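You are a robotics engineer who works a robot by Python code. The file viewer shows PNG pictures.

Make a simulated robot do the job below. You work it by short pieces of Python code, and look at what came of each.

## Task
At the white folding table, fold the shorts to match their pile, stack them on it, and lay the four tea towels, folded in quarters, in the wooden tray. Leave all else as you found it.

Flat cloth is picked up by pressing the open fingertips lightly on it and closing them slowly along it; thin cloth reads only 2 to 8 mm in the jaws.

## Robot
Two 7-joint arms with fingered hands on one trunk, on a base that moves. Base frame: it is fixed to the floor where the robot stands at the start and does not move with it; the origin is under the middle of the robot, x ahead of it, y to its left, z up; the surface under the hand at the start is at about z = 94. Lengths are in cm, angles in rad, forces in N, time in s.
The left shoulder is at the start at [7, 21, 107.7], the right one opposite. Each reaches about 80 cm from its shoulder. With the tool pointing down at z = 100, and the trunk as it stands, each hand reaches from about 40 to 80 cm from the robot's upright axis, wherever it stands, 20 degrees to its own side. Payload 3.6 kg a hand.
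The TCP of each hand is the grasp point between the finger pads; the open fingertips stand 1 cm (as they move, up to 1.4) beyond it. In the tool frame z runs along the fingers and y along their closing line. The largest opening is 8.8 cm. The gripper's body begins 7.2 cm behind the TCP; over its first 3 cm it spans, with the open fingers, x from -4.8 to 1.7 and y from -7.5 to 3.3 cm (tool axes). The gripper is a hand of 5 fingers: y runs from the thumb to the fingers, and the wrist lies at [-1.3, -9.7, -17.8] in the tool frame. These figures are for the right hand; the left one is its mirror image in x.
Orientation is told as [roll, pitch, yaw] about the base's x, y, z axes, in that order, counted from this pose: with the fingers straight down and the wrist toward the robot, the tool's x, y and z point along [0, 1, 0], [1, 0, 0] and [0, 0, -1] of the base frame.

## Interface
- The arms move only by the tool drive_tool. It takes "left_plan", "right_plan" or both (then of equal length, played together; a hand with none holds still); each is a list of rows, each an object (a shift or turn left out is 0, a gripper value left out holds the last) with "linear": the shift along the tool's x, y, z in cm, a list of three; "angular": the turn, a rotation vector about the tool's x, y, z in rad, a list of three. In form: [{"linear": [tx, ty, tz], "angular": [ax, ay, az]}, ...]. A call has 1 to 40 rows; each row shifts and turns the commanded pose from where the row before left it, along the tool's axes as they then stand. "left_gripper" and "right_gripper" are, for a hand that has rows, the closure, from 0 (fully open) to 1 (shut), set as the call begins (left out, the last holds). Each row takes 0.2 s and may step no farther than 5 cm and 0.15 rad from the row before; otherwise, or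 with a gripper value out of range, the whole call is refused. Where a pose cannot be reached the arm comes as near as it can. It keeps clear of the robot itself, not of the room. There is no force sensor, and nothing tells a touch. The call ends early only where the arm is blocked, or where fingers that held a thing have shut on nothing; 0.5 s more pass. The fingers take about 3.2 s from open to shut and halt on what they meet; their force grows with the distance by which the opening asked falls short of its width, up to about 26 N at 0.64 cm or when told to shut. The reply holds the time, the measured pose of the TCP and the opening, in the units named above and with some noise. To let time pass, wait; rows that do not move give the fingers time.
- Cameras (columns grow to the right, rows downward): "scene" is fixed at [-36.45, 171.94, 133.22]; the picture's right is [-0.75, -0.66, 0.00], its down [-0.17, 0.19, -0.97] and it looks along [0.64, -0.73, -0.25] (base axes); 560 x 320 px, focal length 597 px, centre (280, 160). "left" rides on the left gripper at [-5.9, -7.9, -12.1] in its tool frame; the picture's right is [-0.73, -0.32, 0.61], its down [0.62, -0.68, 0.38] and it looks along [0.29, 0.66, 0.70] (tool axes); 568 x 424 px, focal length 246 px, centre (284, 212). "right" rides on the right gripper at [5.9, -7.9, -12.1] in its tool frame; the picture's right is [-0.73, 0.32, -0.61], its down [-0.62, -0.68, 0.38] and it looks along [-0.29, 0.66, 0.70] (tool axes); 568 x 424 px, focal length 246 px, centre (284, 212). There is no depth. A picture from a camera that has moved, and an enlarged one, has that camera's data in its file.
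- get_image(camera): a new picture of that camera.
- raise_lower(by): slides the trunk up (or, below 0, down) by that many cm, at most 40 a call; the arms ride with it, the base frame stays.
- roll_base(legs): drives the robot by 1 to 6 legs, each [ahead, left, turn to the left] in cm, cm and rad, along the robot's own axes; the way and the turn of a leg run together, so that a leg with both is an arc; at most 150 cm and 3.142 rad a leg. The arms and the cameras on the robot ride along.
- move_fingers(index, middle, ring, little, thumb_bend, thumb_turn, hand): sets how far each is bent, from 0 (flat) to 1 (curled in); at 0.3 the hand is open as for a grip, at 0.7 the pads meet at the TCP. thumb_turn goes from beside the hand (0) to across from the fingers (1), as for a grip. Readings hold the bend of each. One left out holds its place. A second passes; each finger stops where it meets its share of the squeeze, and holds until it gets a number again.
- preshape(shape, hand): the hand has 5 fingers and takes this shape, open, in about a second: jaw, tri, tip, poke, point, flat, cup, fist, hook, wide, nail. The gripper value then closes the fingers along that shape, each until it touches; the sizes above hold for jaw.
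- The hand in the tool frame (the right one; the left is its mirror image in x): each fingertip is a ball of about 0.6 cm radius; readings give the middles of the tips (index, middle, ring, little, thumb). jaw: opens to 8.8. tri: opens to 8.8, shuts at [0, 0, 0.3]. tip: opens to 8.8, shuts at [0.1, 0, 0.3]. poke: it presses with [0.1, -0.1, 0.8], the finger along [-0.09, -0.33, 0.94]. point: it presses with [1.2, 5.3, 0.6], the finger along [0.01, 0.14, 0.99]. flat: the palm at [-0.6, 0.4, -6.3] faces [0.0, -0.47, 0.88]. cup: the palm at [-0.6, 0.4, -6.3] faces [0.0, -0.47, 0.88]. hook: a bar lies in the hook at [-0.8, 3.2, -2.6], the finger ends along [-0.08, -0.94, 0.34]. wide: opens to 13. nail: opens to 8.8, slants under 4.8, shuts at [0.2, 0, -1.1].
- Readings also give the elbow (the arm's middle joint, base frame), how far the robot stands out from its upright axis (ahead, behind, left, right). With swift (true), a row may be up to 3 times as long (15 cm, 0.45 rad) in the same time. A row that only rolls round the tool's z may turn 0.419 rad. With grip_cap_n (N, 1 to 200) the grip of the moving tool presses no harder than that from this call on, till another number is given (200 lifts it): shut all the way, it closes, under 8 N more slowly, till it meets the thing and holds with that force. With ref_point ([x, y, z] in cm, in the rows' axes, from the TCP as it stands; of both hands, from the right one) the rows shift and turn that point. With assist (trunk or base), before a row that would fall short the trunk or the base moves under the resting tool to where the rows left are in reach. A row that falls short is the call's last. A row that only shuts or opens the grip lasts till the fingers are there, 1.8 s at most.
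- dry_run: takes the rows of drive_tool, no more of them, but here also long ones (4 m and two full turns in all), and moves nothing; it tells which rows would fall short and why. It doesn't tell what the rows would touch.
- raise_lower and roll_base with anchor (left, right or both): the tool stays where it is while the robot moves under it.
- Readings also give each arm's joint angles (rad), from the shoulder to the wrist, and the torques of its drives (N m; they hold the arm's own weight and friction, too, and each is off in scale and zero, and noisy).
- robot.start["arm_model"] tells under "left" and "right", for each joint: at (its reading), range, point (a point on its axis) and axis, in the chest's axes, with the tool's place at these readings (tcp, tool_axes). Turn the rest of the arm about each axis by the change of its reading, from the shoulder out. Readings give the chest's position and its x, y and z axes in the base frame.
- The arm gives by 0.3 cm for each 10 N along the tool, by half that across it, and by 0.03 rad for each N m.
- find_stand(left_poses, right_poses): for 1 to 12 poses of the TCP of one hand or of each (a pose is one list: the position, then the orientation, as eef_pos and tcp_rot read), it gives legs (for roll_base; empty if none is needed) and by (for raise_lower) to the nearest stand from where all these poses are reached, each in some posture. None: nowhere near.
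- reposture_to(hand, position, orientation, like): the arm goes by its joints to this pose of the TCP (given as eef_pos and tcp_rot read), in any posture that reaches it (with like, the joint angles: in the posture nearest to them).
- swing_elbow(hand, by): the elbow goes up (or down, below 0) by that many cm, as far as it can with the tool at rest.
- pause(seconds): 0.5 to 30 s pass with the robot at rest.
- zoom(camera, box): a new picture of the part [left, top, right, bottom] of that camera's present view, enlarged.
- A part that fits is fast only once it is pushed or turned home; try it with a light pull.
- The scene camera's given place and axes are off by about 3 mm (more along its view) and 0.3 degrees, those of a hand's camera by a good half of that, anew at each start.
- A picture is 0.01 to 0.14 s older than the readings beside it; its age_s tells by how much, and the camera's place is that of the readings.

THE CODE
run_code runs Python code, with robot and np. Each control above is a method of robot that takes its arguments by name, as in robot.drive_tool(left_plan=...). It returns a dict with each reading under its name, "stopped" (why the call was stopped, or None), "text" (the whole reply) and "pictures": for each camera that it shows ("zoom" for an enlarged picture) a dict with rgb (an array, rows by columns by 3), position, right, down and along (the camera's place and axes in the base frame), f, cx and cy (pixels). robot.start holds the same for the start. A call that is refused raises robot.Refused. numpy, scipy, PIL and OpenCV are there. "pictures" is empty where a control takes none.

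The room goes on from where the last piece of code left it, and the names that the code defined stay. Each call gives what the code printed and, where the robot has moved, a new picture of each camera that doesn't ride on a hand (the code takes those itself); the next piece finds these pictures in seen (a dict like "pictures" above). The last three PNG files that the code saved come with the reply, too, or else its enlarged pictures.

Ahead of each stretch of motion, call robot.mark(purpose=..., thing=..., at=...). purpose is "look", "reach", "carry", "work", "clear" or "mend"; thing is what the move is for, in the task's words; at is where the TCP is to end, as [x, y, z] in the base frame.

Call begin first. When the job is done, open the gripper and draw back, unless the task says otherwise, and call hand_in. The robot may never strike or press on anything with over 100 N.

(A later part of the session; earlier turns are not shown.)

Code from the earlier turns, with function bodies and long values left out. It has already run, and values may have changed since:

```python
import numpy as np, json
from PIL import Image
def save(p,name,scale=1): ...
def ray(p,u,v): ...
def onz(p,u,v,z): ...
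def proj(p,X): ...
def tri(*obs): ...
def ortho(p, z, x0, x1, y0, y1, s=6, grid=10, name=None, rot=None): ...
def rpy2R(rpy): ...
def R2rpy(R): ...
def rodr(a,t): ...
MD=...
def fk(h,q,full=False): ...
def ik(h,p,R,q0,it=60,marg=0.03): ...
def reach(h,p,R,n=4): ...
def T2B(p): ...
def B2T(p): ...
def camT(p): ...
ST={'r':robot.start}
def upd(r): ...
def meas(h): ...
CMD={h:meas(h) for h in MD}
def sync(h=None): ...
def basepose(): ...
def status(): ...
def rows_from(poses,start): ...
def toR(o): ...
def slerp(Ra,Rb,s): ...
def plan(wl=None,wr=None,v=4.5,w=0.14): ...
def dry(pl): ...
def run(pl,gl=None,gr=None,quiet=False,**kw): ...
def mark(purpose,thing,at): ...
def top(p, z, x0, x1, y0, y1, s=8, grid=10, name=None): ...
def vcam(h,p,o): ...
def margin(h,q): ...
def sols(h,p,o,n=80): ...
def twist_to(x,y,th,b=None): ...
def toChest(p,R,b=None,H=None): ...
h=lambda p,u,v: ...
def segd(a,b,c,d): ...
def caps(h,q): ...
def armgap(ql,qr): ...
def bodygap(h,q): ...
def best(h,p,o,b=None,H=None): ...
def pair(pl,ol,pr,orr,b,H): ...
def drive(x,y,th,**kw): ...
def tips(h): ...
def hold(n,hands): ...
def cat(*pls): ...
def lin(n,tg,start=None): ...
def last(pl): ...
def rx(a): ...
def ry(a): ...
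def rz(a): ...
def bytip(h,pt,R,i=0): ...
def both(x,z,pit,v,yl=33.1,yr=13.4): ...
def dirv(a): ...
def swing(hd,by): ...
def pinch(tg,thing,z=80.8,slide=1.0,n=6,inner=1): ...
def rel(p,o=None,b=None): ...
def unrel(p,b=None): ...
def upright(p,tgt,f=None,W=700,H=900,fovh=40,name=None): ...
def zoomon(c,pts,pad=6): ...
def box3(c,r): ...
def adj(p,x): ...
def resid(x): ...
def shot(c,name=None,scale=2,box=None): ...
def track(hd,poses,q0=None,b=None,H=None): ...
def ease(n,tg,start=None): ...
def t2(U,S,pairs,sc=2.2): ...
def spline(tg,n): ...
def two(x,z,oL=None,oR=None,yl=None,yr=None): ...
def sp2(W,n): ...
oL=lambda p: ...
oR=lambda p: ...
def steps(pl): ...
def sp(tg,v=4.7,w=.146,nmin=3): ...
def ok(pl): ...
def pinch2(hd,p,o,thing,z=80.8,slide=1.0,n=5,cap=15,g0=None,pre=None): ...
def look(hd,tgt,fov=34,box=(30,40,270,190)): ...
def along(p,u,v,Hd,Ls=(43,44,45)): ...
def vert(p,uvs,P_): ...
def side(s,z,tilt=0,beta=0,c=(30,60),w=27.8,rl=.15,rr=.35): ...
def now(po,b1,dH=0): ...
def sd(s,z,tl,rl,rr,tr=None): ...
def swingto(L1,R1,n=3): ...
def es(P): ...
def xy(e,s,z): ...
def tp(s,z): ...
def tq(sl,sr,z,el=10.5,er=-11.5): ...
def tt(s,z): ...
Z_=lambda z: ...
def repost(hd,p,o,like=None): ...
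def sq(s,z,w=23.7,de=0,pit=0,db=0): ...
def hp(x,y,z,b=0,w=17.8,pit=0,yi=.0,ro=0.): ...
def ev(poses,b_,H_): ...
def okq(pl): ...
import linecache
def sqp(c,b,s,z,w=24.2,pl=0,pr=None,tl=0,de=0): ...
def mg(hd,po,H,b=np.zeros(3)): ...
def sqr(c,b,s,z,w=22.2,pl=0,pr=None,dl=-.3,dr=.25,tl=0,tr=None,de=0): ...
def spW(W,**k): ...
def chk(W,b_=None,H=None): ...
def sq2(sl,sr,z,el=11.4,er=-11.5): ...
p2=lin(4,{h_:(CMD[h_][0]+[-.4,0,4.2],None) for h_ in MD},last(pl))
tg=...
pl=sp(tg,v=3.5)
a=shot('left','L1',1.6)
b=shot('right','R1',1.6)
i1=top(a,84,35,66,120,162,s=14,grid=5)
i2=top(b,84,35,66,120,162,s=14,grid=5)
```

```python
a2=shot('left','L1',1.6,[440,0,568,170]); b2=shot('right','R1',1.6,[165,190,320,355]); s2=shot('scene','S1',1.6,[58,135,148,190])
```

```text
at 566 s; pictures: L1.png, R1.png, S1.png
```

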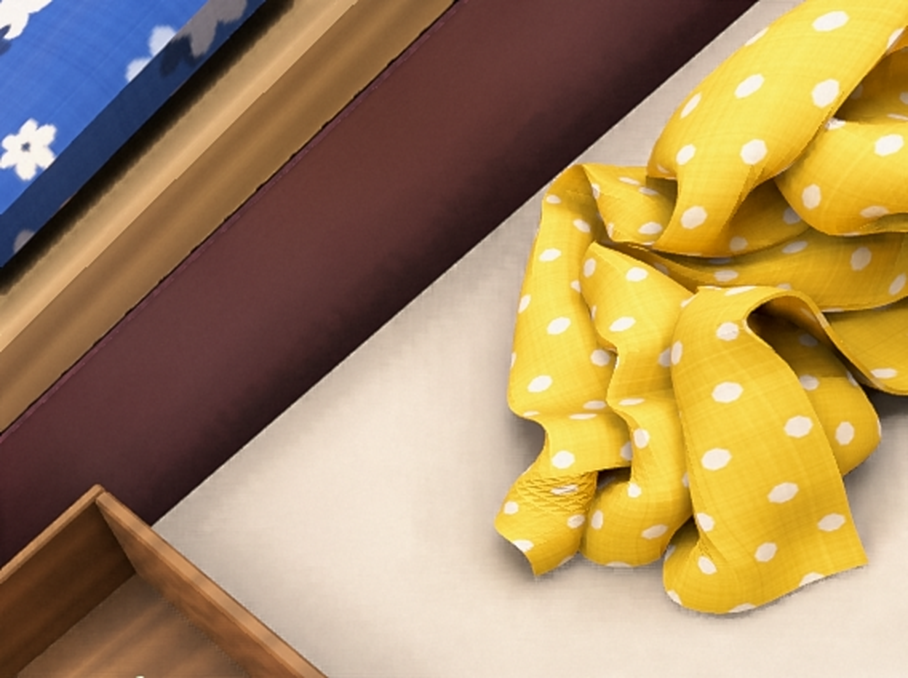

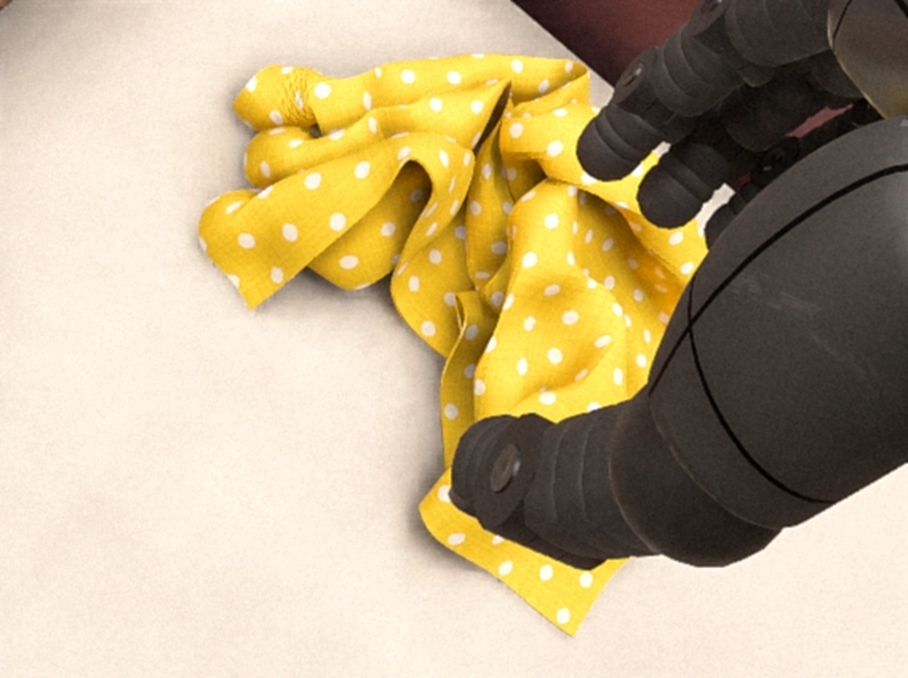

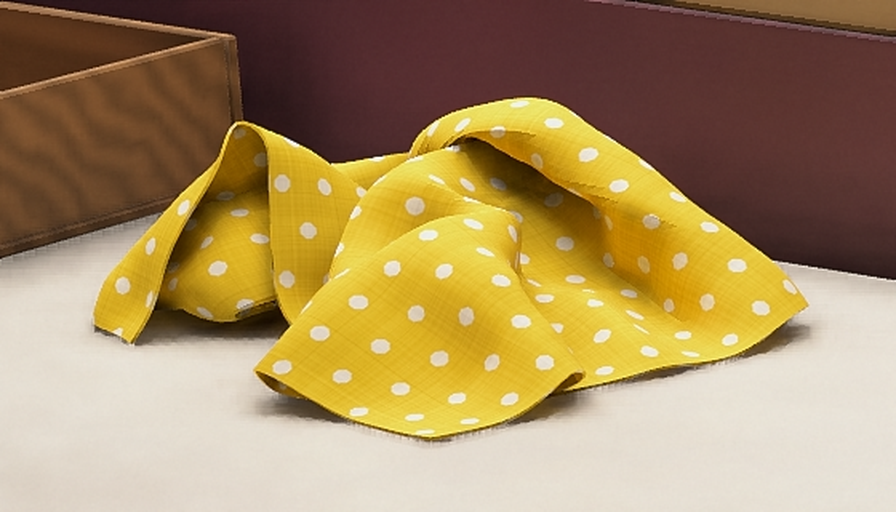

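```python
ks=sorted([k for k in linecache.cache if k.startswith('code')],key=lambda k:int(k[4:]))
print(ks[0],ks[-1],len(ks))
idx=[k for k in ks if 'towel' in ''.join(linecache.cache[k][2])]
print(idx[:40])
out=''
for k in idx[:22]:
    src=''.join(linecache.cache[k][2]); out+='##### '+k+'\n'+src[:900]+'\n'
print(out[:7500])
```

```text
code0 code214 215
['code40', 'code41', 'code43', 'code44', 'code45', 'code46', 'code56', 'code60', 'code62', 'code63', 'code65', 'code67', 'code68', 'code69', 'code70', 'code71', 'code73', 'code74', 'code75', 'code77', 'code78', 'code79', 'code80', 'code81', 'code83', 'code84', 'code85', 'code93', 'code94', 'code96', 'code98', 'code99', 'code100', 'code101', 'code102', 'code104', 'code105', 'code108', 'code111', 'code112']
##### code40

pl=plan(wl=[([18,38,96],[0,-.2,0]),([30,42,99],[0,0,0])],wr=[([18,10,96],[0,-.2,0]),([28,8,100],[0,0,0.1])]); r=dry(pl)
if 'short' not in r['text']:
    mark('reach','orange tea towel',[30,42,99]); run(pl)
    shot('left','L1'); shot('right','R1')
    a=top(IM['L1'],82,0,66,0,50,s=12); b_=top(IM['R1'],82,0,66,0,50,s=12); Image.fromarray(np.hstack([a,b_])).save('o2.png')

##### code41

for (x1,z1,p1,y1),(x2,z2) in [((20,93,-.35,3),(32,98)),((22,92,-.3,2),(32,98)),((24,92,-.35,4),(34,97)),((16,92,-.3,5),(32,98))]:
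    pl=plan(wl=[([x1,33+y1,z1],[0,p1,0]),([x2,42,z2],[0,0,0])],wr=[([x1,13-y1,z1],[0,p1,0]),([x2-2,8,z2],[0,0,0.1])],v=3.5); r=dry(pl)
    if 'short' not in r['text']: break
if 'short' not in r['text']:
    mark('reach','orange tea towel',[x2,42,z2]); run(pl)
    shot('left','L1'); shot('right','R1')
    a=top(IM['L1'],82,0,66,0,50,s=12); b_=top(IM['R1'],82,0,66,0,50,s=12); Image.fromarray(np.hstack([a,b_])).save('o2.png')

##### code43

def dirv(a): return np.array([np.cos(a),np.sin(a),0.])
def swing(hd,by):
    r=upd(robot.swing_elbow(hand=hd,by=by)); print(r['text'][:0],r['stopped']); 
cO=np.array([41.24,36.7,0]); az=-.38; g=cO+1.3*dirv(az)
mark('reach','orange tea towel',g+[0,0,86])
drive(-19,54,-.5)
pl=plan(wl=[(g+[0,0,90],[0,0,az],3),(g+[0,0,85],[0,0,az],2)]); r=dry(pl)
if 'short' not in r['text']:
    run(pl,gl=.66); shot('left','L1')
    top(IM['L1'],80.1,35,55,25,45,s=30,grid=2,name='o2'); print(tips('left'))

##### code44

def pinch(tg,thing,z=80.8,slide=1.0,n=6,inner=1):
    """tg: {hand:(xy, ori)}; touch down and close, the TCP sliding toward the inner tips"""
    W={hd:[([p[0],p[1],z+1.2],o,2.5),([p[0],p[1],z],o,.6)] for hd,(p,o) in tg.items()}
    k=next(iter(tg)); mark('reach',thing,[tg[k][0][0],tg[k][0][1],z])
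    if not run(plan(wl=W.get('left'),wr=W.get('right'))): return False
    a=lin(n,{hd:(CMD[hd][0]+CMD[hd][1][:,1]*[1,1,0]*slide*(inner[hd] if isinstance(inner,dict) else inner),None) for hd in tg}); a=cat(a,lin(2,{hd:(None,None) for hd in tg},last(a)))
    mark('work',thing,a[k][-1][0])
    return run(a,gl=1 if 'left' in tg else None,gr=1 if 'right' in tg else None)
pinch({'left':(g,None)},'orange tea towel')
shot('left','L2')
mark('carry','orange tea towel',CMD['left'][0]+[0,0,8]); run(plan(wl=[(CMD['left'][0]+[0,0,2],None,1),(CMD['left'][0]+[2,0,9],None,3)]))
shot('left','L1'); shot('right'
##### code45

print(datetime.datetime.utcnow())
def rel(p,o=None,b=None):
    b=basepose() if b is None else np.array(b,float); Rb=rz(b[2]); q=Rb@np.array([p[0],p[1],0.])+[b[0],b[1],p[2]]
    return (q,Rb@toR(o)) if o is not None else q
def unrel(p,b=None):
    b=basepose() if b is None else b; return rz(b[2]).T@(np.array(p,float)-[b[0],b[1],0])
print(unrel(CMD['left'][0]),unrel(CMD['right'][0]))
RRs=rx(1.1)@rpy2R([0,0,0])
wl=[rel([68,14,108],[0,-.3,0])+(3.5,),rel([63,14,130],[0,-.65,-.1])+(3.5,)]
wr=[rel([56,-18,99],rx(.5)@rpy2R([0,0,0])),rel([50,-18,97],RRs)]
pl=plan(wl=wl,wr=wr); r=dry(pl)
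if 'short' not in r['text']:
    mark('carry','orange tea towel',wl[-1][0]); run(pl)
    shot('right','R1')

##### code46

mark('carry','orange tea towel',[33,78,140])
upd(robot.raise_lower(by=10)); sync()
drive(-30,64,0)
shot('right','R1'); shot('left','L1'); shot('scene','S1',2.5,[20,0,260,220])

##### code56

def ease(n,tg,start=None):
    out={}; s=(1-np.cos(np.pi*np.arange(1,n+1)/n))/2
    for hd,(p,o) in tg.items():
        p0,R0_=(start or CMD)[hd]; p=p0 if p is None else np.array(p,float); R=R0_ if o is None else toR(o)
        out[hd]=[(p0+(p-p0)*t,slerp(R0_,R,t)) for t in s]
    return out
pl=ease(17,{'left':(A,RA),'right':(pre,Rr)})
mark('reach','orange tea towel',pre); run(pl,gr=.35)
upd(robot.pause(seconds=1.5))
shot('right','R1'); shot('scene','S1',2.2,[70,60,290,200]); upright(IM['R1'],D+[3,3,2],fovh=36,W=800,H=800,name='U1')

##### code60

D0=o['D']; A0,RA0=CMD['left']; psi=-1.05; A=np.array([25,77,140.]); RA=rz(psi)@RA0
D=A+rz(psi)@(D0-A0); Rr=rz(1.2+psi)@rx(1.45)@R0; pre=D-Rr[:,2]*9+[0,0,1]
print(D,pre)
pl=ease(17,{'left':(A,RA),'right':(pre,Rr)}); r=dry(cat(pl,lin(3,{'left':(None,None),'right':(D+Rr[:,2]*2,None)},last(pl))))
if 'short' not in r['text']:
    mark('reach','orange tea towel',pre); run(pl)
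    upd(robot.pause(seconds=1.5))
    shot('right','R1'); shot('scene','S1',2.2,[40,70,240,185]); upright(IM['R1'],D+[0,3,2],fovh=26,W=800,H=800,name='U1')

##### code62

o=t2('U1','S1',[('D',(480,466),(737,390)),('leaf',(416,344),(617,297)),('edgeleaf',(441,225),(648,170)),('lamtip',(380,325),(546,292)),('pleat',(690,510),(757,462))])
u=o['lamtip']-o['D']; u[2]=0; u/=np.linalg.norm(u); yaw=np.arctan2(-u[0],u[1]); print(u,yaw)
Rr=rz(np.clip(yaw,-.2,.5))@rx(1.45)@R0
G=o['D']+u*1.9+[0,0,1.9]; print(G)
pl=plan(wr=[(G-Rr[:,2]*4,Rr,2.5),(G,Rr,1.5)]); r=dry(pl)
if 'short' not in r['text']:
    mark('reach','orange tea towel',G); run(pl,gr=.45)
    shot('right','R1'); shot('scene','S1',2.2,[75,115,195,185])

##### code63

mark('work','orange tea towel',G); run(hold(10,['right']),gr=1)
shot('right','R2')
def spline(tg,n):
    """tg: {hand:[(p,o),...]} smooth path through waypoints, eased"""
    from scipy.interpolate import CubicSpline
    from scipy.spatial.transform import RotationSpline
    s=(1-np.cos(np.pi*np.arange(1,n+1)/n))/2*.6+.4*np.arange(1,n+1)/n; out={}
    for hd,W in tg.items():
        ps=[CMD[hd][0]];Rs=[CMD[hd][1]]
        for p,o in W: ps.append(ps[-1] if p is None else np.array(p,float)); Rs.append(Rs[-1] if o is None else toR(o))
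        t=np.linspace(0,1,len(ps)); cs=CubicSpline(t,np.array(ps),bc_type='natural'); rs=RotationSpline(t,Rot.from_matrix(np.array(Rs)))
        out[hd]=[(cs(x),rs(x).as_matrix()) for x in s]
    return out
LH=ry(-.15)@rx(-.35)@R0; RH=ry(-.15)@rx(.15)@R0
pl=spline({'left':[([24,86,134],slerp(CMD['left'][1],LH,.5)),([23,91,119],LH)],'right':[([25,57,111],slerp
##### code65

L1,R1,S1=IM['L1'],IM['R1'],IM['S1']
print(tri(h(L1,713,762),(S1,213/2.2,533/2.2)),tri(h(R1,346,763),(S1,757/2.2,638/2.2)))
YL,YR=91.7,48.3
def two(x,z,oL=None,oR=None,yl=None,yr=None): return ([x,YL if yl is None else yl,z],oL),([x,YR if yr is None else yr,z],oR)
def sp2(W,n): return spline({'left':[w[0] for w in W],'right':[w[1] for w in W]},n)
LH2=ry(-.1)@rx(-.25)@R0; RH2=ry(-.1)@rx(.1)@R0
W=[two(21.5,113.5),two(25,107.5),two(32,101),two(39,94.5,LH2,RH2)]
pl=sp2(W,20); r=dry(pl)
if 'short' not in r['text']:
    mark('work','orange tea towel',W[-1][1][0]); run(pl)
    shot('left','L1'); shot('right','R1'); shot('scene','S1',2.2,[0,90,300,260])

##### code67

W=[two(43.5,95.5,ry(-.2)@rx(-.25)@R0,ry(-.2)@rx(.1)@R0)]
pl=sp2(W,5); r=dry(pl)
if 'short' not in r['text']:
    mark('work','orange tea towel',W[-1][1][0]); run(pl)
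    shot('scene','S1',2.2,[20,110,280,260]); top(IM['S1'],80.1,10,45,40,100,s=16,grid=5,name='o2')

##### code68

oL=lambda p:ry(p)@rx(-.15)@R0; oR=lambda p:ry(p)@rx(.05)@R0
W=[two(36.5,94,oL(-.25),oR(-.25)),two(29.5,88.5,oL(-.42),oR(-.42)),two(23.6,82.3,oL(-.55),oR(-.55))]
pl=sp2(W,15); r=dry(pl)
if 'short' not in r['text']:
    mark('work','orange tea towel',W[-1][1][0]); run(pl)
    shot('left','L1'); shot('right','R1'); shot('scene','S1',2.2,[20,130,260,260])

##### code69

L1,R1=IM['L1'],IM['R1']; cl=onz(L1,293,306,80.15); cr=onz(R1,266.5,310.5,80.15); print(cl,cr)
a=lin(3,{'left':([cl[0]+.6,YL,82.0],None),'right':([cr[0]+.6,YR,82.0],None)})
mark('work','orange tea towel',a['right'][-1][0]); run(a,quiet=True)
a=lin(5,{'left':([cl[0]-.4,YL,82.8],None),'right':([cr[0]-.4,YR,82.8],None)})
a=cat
at 566 s; pictures: none, as the robot has not moved
```

```python
print(out[7500:15000])
```

```text
(a,lin(3,{'left':([cl[0]-2.5,YL,87],oL(-.4)),'right':([cr[0]-2.5,YR,87],oR(-.4))},last(a)))
mark('clear','orange tea towel',a['right'][-1][0]); run(a,gl=.68,gr=.68)
shot('left','L1'); shot('right','R1'); shot('scene','S1',2.2,[20,130,260,260])

##### code70

L1=IM['L1']; cl=onz(L1,318.5,322.5,80.15); print(cl,tips('left'))
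Rn=oL(-.1); p=bytip('left',[cl[0]+1.0,92.0,82.4],Rn)
mark('mend','orange tea towel',p); run(ease(5,{'left':(p,Rn)}))
r=upd(robot.move_fingers(hand='left',index=.3)); print(r['left_bend'])
shot('left','L1'); shot('scene','S1',2.2,[20,130,260,260])

##### code71

p=CMD['left'][0]
pl=plan(wl=[(p+[-5.5,2.2,0],None,1.5),(p+[-6,2.2,5],None,3)]); r=dry(pl)
mark('clear','orange tea towel',p+[-6,2.2,5]); run(pl)
shot('left','L1'); shot('scene','S1',2.2,[20,130,260,260])
a=top(IM['L1'],80.4,12,45,65,100,s=18,grid=5); b_=top(shot('right'),80.4,12,45,40,75,s=18,grid=5); Image.fromarray(np.hstack([a,b_])).save('o2.png')

##### code73

mark('reach','orange tea towel',gM+[0,0,87])
if run(pl,gl=.42):
    upd(robot.raise_lower(by=-10)); sync(); status()
    shot('left','L1'); shot('right','R1'); top(IM['L1'],80.6,12,45,50,90,s=18,grid=5,name='o2')

##### code74

RM=rpy2R([0,0,-1.53]); gM=np.array([28.0,70.6,0])
mark('reach','orange tea towel',gM+[0,0,80.9]); run(plan(wl=[(gM+[0,0,82.2],RM,2.5),(gM+[0,0,80.9],RM,.65)]))
mark('work','orange tea towel',gM+[0,0,80.9]); run(hold(10,['left']),gl=1,grip_cap_n=15)
print(tips('left'),ST['r']['left_bend']); shot('left','L2')
mark('carry','orange tea towel',gM+[0,0,92]); run(plan(wl=[(gM+[0,0,83],None,1),(gM+[0,0,92],None,2.3)]))
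shot('right','R1'); shot('scene','S1',2.2,[20,110,260,250])

##### code75

mark('carry','orange tea towel',gM+[0,0,112]); run(ease(9,{'left':(gM+[0,0,112],ry(-.1)@RM)}))
shot('right','R1'); shot('scene','S1',2.2,[20,60,260,200])
for p,u,v in [(camT(P['zl']),280/2,620/2),(Lb,320/2,250/2),(Lb,112/2,92/2)]:
    o_,d_=ray(p,u,v); print(o_,[ (o_+d_*(Y-o_[1])/d_[1]).round() for Y in (165,180,195)])
print('pole',tri(h(Lb,603,479),h(Rc,410,135)))

##### code77

mark('carry','orange tea towel',[51,160,110])
drive(-10,121.5,-.2)
shot('right','R1'); shot('left','L1')
pl=ease(15,{'left':([51,150,111],rx(.1)@ry(-.1)@rpy2R([0,0,-1.57]))}); dry(cat(pl,lin(3,{'left':([51,160,107],None)},last(pl))))

##### code78

RT1=rx(.1)@ry(-.1)@rpy2R([0,0,-1.57])
pl=ease(18,{'left':([51,160,111],RT1),'right':([35,112,103],[0,0,1.15])}); r=dry(pl)
if 'short' not in r['text']:
    mark('carry','orange tea towel',[51,160,111]); run(pl)
    shot('right','R1'); shot('left','L1')
    top(IM['R1'],86.2,30,70,118,168,s=14,grid=5,name='o2')

##### code79

RT1=rx(-.05)@ry(-.1)@rpy2R([0,0,-1.57])
pl=ease(18,{'left':([51,160,111],RT1),'right':([35,112,103],[0,0,1.15])}); r=dry(pl)
if 'short' not in r['text']:
    mark('carry','orange tea towel',[51,160,111]); run(pl)
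    shot('right','R1'); shot('left','L1')
    top(IM['R1'],86.2,30,70,118,168,s=14,grid=5,name='o2')
at 566 s; pictures: none, as the robot has not moved
```

```python
mark('reach','yellow tea towel',[44.5,97,85])
drive(-20,92,0)
a=shot('left','L1',1.6); b=shot('right','R1',1.6)
i1=top(a,80.3,36,64,86,124,s=20,grid=5); i2=top(b,80.3,36,64,86,124,s=20,grid=5)
Image.fromarray(np.hstack([i1,i2])).save('T1.png')
```

```text
t 568.5 stopped None base [-20.16  91.44  -0.  ] H 121.17 out [61.0, 27.0, 45.0, 48.0]
  left [ 35.47 101.7  104.92] [ 0.    0.05 -0.09] w 4.34 err [0. 0. 0.] q [ 1.87  0.67 -1.88  1.86  1.19 -1.14  1.24] elb [ 11.99 128.77 128.  ]
  right [ 33.26  75.8  104.9 ] [ 0.    0.05 -0.09] w 4.38 err [0. 0. 0.] q [ 1.92  0.77 -1.93  1.98  1.16 -1.22  1.39] elb [  9.48  50.44 128.4 ]
at 569 s; pictures: scene, L1.png, R1.png, T1.png
```

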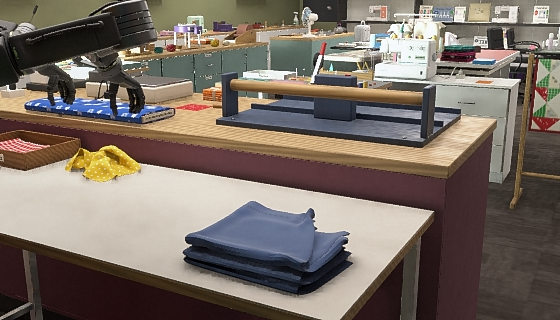

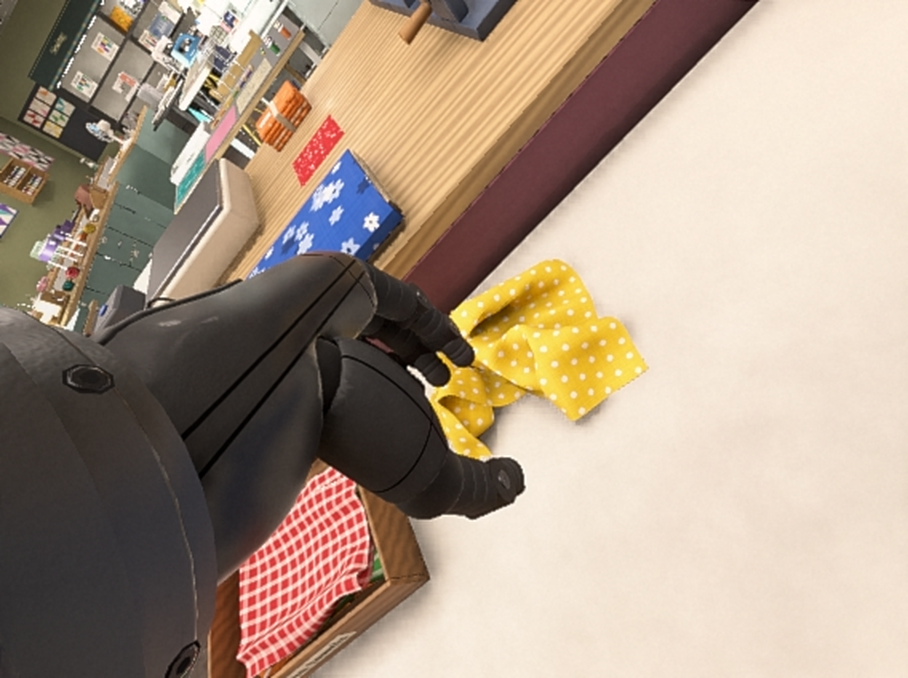

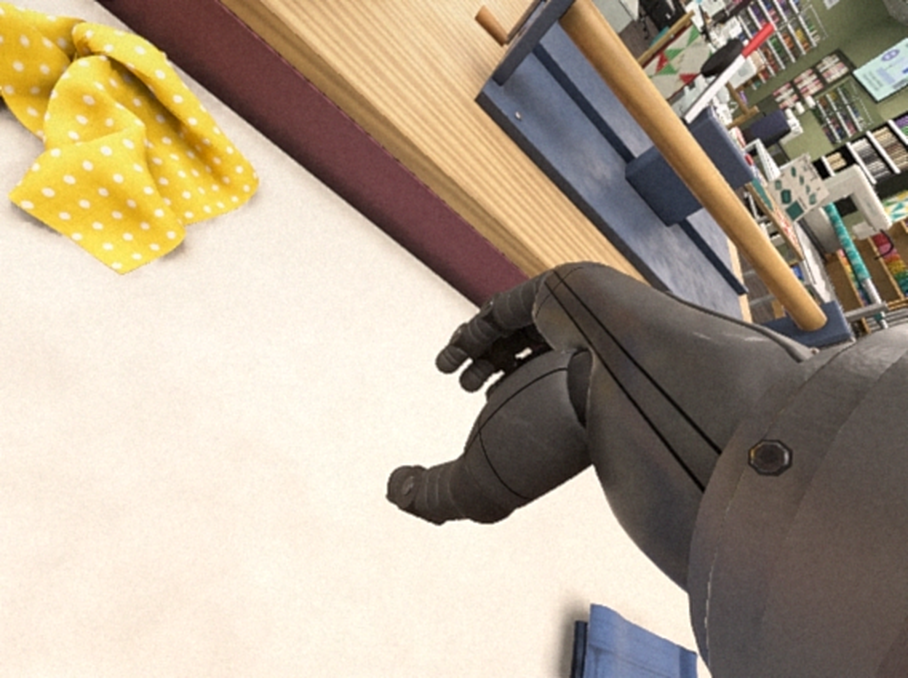

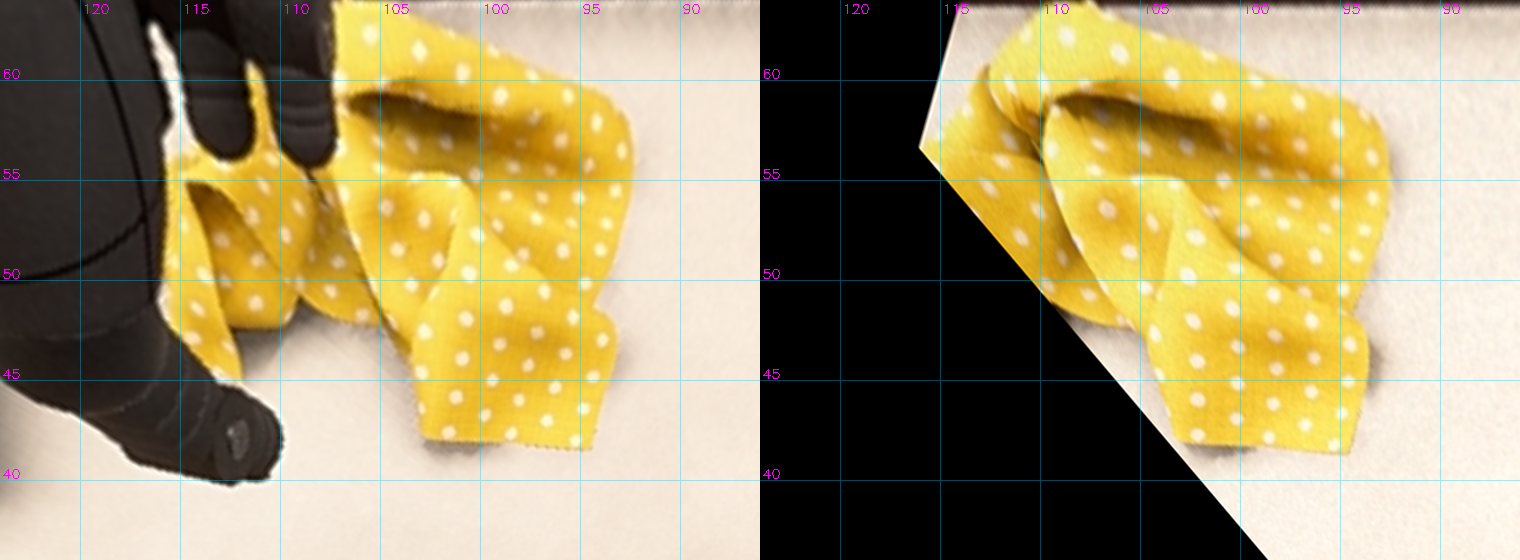

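```python
C1=np.array([41.4,94.5,0]); yw=.72
gR=C1+[1.0,.9,0]+2.45*dirv(yw); OR=rpy2R([0,0,yw]); OL=rpy2R([0,0,-.45])
a=sp(dict(left=[([36,111,101],slerp(CMD['left'][1],OL,.5)),([38,119,96],OL)],right=[([39,87,97],slerp(CMD['right'][1],OR,.5)),(gR+Z_(86.5),OR)]),v=3.6)
print(gR); chk([(a['left'][-1],a['right'][-1]),(a['left'][-1],(gR+Z_(80.8),OR))])
if okq(cat(a,lin(2,dict(left=(None,None),right=(gR+Z_(80.8),OR)),last(a)))):
    mark('reach','yellow tea towel',gR+Z_(80.8)); run(a,gl=.55,gr=.56)
    a=shot('left','L1',1.6); b=shot('right','R1',1.6)
    top(b,80.2,36,54,88,106,s=40,grid=2,name='T1')
```

```text
[44.24 97.02  0.  ]
[0.58, 0.46, 0.58, 0.33] [15.8, 16.9]
t 572.2 stopped None base [-20.16  91.44  -0.  ] H 121.27 out [70.0, 27.0, 54.0, 27.0]
  left [ 37.99 119.11  95.97] [-0.   -0.   -0.45] w 3.99 err [-0.01  0.11 -0.03] q [ 1.68  1.06 -1.95  1.66  1.46 -0.64  0.22] elb [  4.46 137.46 122.1 ]
  right [44.28 97.04 86.55] [0.   0.   0.72] w 3.92 err [0.04 0.03 0.05] q [ 1.36  0.04 -1.83  0.85  1.47 -0.59  0.18] elb [ 16.74  71.27 114.1 ]
at 572 s; pictures: scene, L1.png, R1.png, T1.png
```

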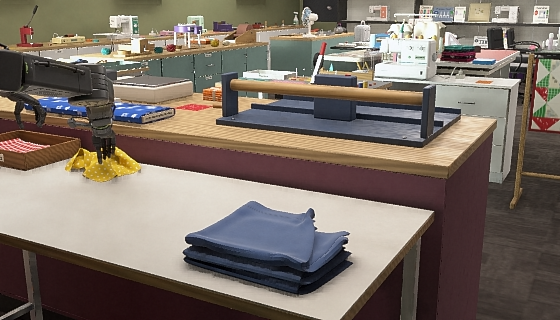

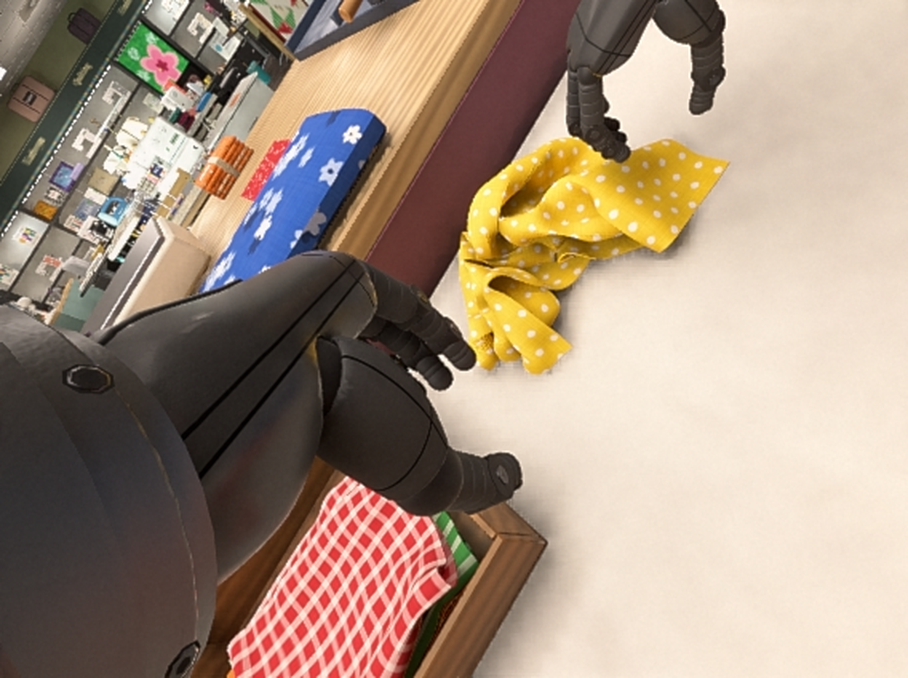

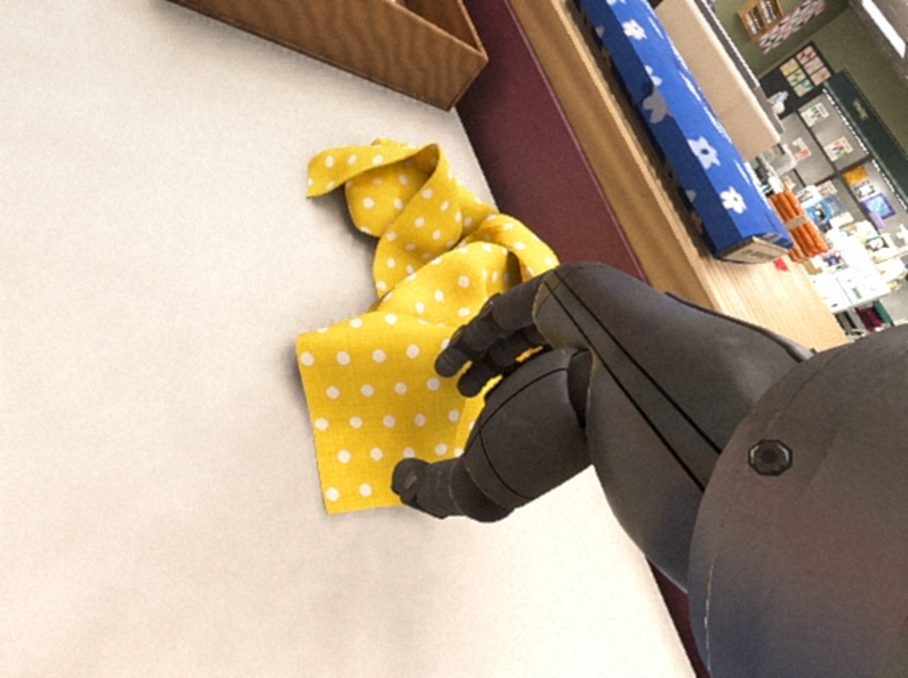

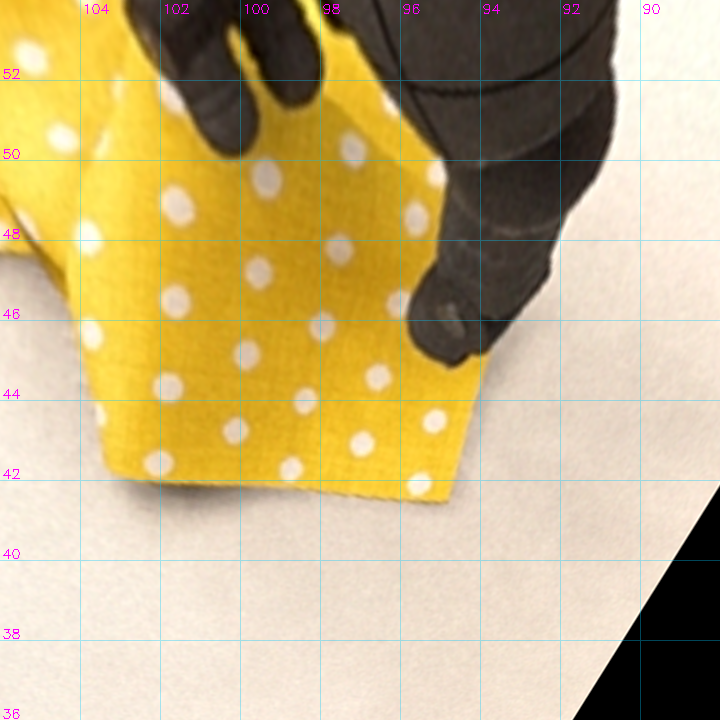

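```python
C1=np.array([41.45,94.8,0]); gR=C1+[1.05,.8,0]+2.5*dirv(yw)
a=ease(4,dict(right=(gR+Z_(82),OR))); a=cat(a,lin(2,dict(right=(gR+Z_(80.75),OR)),last(a)))
if run(a):
    print((tips('right')-C1).round(2))
    a=shot('left','L1',1.6,[270,50,490,250]); b=shot('right','R1',1.6); s=shot('scene','S1',1.6,[58,135,148,190])
```

```text
t 573.8 stopped None base [-20.16  91.44  -0.  ] H 121.18 out [70.0, 27.0, 54.0, 27.0]
  left [ 37.91 119.12  96.02] [-0.   -0.   -0.45] w 3.99 err [-0.09  0.12  0.02] q [ 1.68  1.06 -1.95  1.66  1.46 -0.64  0.22] elb [  4.56 137.44 122.  ]
  right [44.42 97.32 81.04] [0.01 0.   0.72] w 3.95 err [0.04 0.07 0.29] q [ 1.19 -0.07 -1.67  0.57  1.46 -0.57 -0.07] elb [ 14.88  74.95 109.5 ]
[[ 4.63  4.6  80.74]
 [ 5.41  3.5  80.77]
 [ 6.45  2.52 81.02]
 [ 7.4   1.53 82.02]
 [ 1.07  0.84 80.87]]
at 574 s; pictures: scene, L1.png, R1.png, S1.png
```

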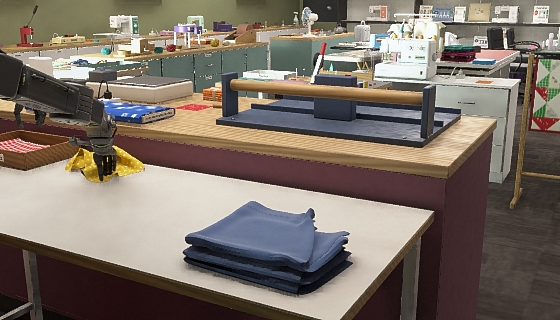

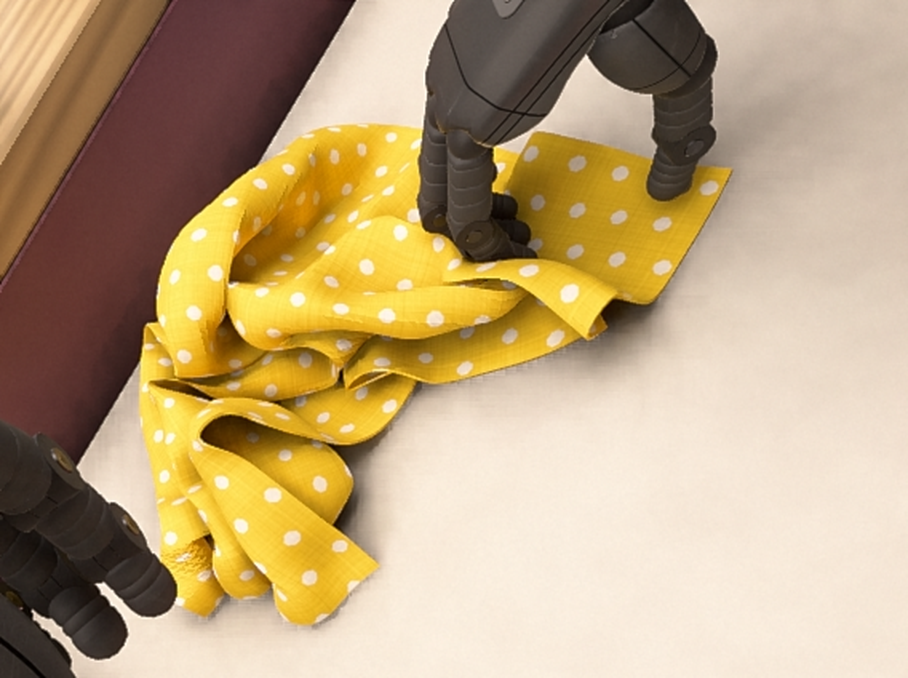

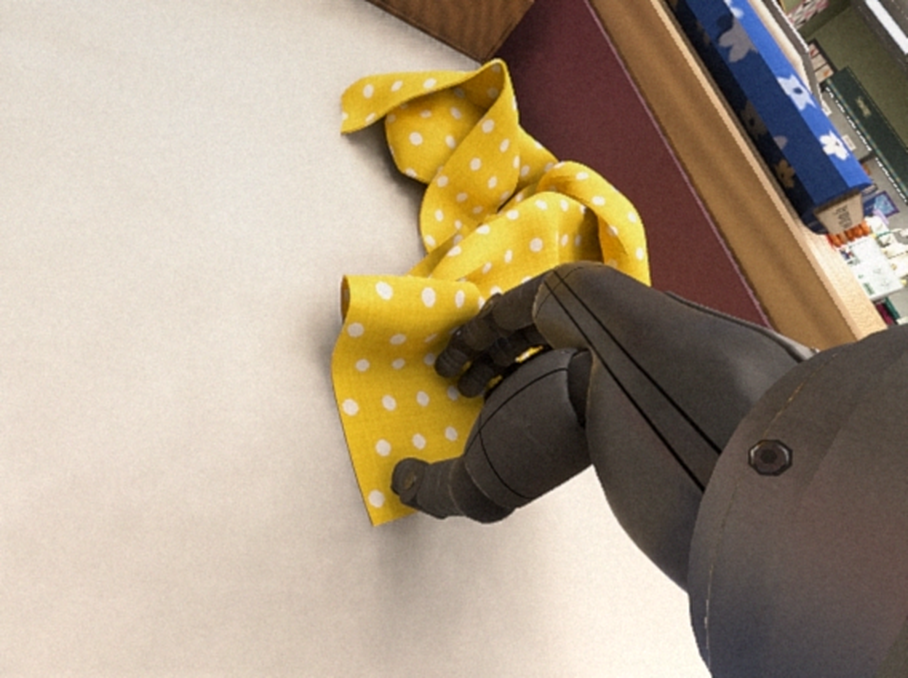

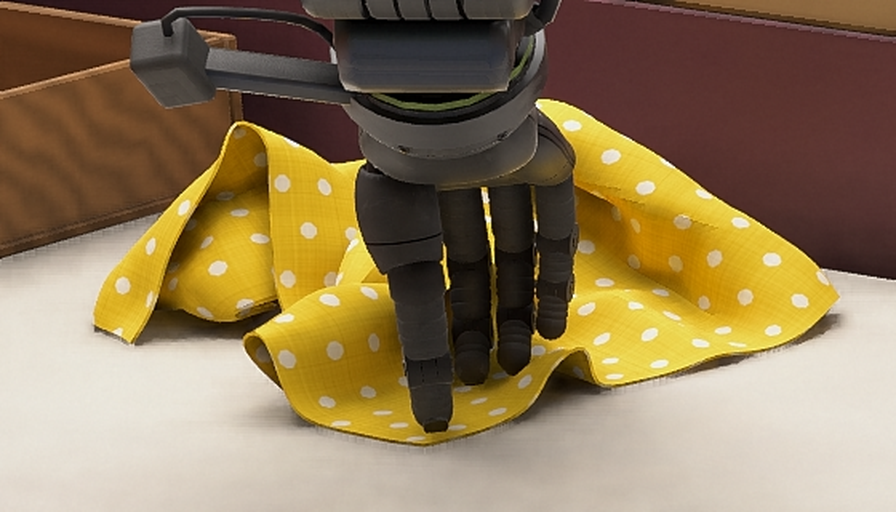

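```python
gR2=gR+.3*dirv(yw)
a=lin(8,dict(right=(gR2+Z_(80.75),None))); a=cat(a,lin(3,dict(right=(None,None)),last(a)))
mark('work','yellow tea towel',gR2+Z_(80.8))
if run(a,gr=1,grip_cap_n=200,quiet=True):
    print(ST['r']['right_fingertips'])
    mark('carry','yellow tea towel',gR2+[-1.5,-4,86])
    run(ease(4,dict(right=(gR2+[-1.5,-4,86],None))))
    a=shot('left','L1',1.6,[270,20,520,250]); b=shot('right','R1',1.6); s=shot('scene','S1',1.6,[58,125,158,190])
```

```text
[[0.46, 0.0, 0.3], [-0.81, 0.15, 0.43], [-2.35, -0.23, 0.09], [-3.46, -0.01, -0.97], [0.02, -0.86, 0.32]]
t 579.2 stopped None base [-20.16  91.44  -0.  ] H 121.16 out [68.0, 27.0, 54.0, 31.0]
  left [ 38.   119.13  95.98] [-0.   -0.   -0.45] w 3.99 err [ 0.    0.13 -0.02] q [ 1.68  1.06 -1.95  1.66  1.46 -0.64  0.22] elb [  4.46 137.46 122.  ]
  right [43.11 93.45 86.02] [0.   0.   0.72] w 0.0 err [0.   0.   0.02] q [ 1.31  0.2  -1.72  1.04  1.29 -0.64  0.25] elb [ 16.26  66.67 112.9 ]
at 579 s; pictures: scene, L1.png, R1.png, S1.png
```

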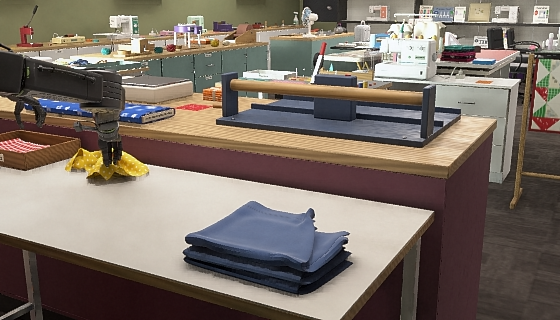

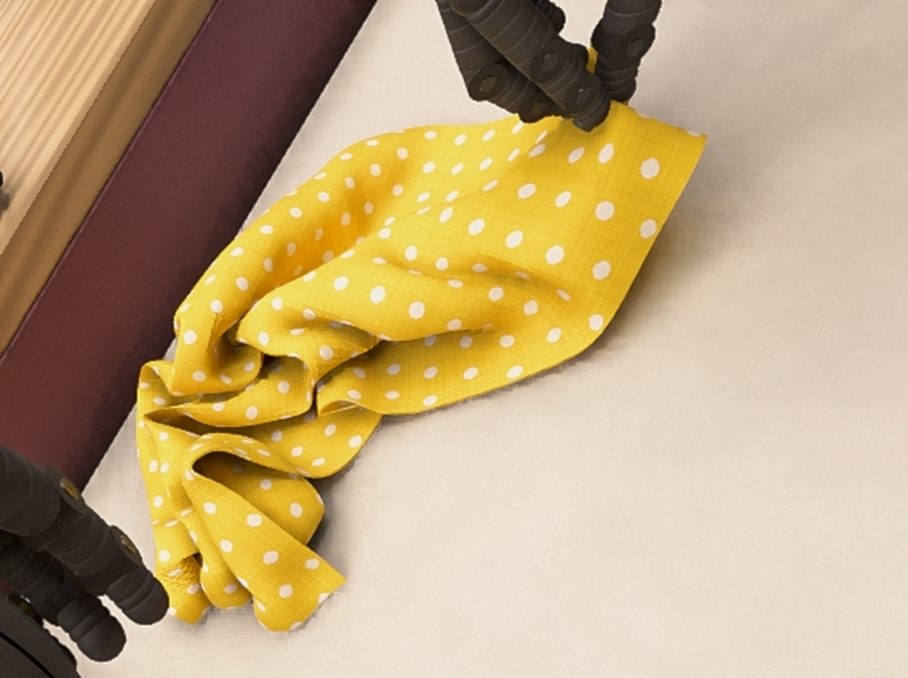

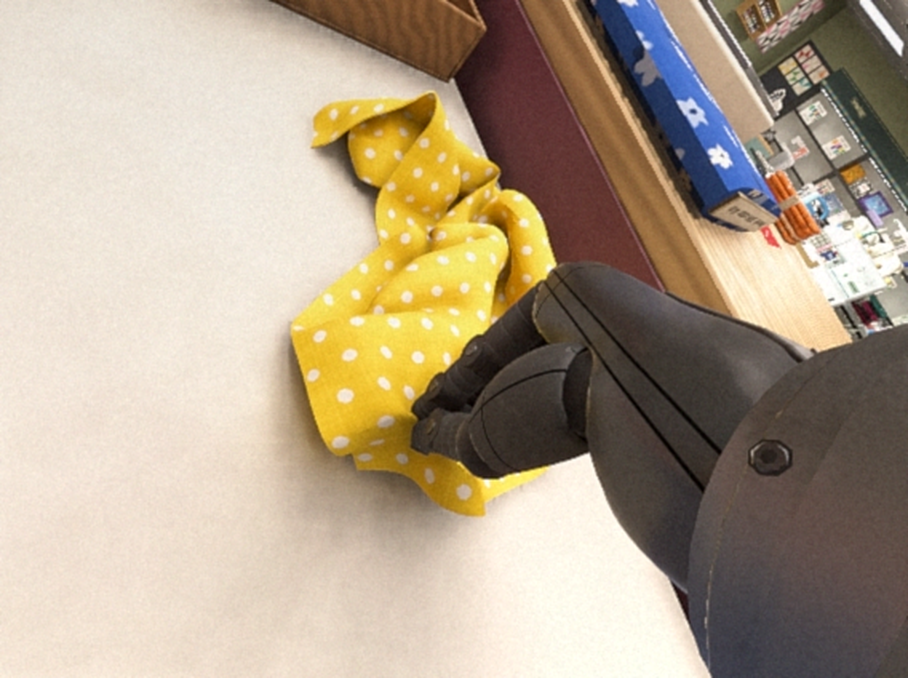

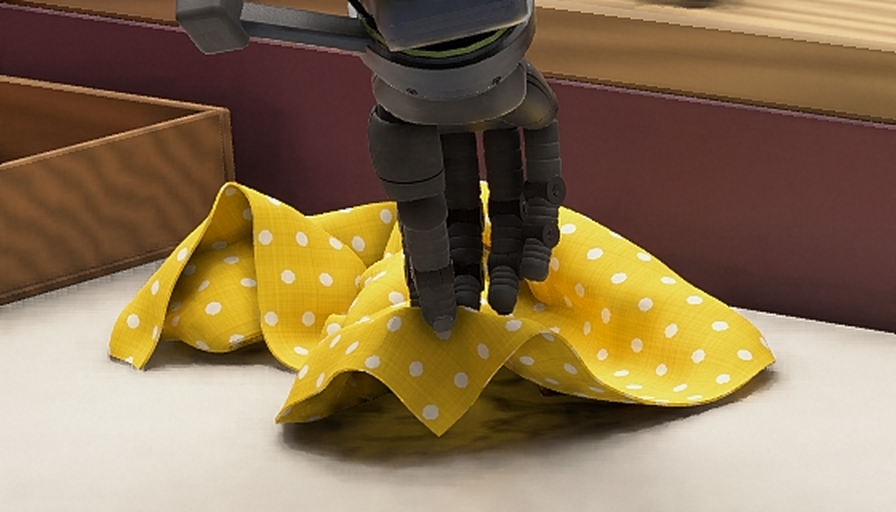

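```python
pl=sp(dict(right=[([40,83,86.5],OR),([36,72,86],OR)]),v=2.4)
if okq(pl):
    mark('work','yellow tea towel',[36,72,86]); run(pl)
    a=shot('left','L1',1.6); b=shot('right','R1',1.6); s=shot('scene','S1',1.6,[58,115,208,215])
```

```text
t 582.9 stopped None base [-20.16  91.44  -0.  ] H 121.28 out [64.0, 27.0, 54.0, 50.0]
  left [ 37.98 119.04  96.  ] [-0.   -0.   -0.45] w 3.99 err [-0.02  0.04  0.  ] q [ 1.68  1.06 -1.95  1.66  1.46 -0.64  0.22] elb [  4.56 137.44 122.1 ]
  right [36.   72.04 86.02] [0.01 0.   0.72] w 0.0 err [0.   0.04 0.02] q [ 1.33  0.87 -1.79  1.58  1.36 -0.53  0.07] elb [  7.89  48.32 115.5 ]
at 583 s; pictures: scene, L1.png, R1.png, S1.png
```

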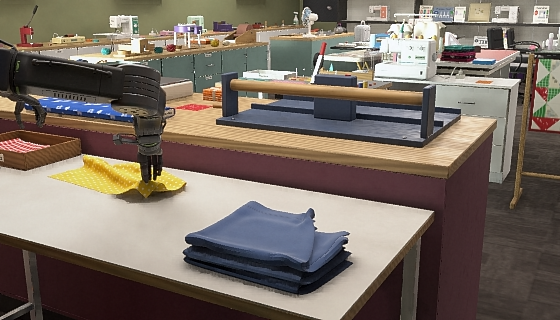

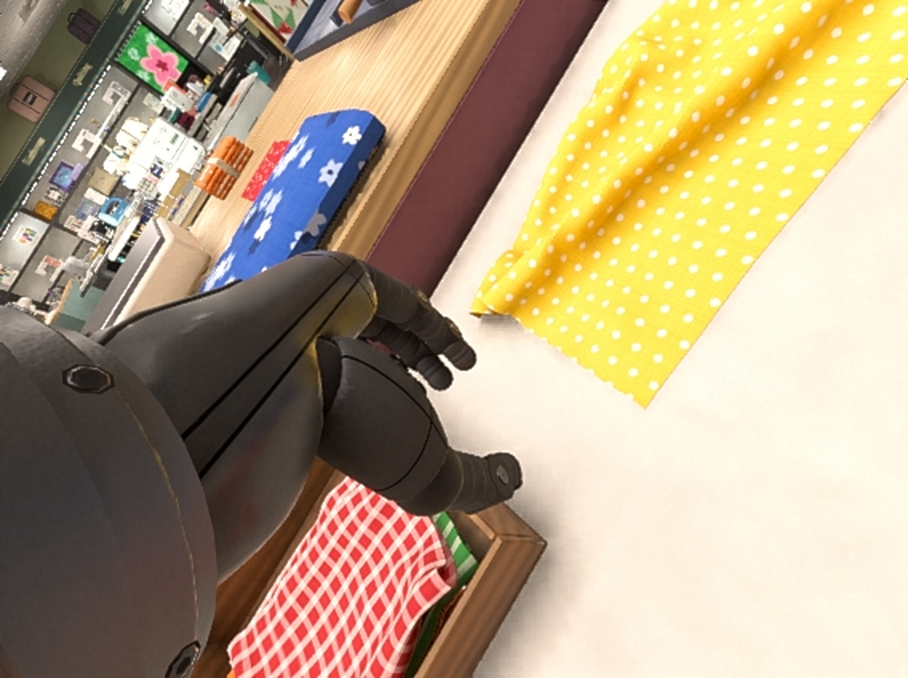

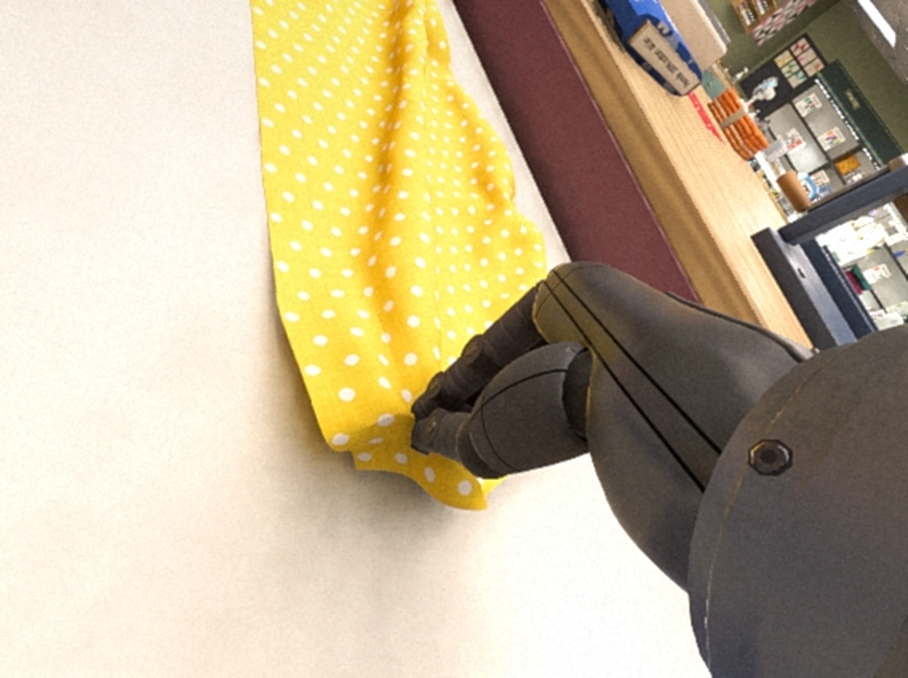

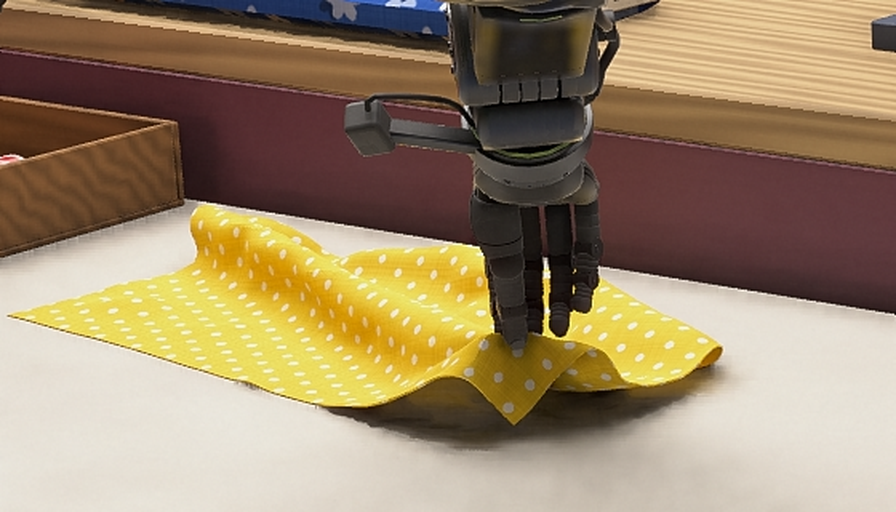

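```python
C3=onz(a,646/1.6,409/1.6,80.1); p1=onz(a,850/1.6,148/1.6,80.1); p2=onz(a,530/1.6,330/1.6,80.1); print(C3,onz(s,8/1.6,316/1.6,80.1),p1,p2)
print(np.arctan2(*(p1-C3)[1::-1]),np.arctan2(*(p2-C3)[1::-1]))
i1=top(a,80.2,26,66,62,122,s=12,grid=5); i2=top(b,80.2,26,66,62,122,s=12,grid=5)
Image.fromarray(np.hstack([i1,i2])).save('T1.png')
```

```text
[ 37.85 113.92  80.1 ] [ 37.97 114.38  80.1 ] [35.2  93.16 80.1 ] [ 49.53 112.17  80.1 ]
-1.6977658207943787 -0.14842612883889872
at 583 s; pictures: T1.png
```

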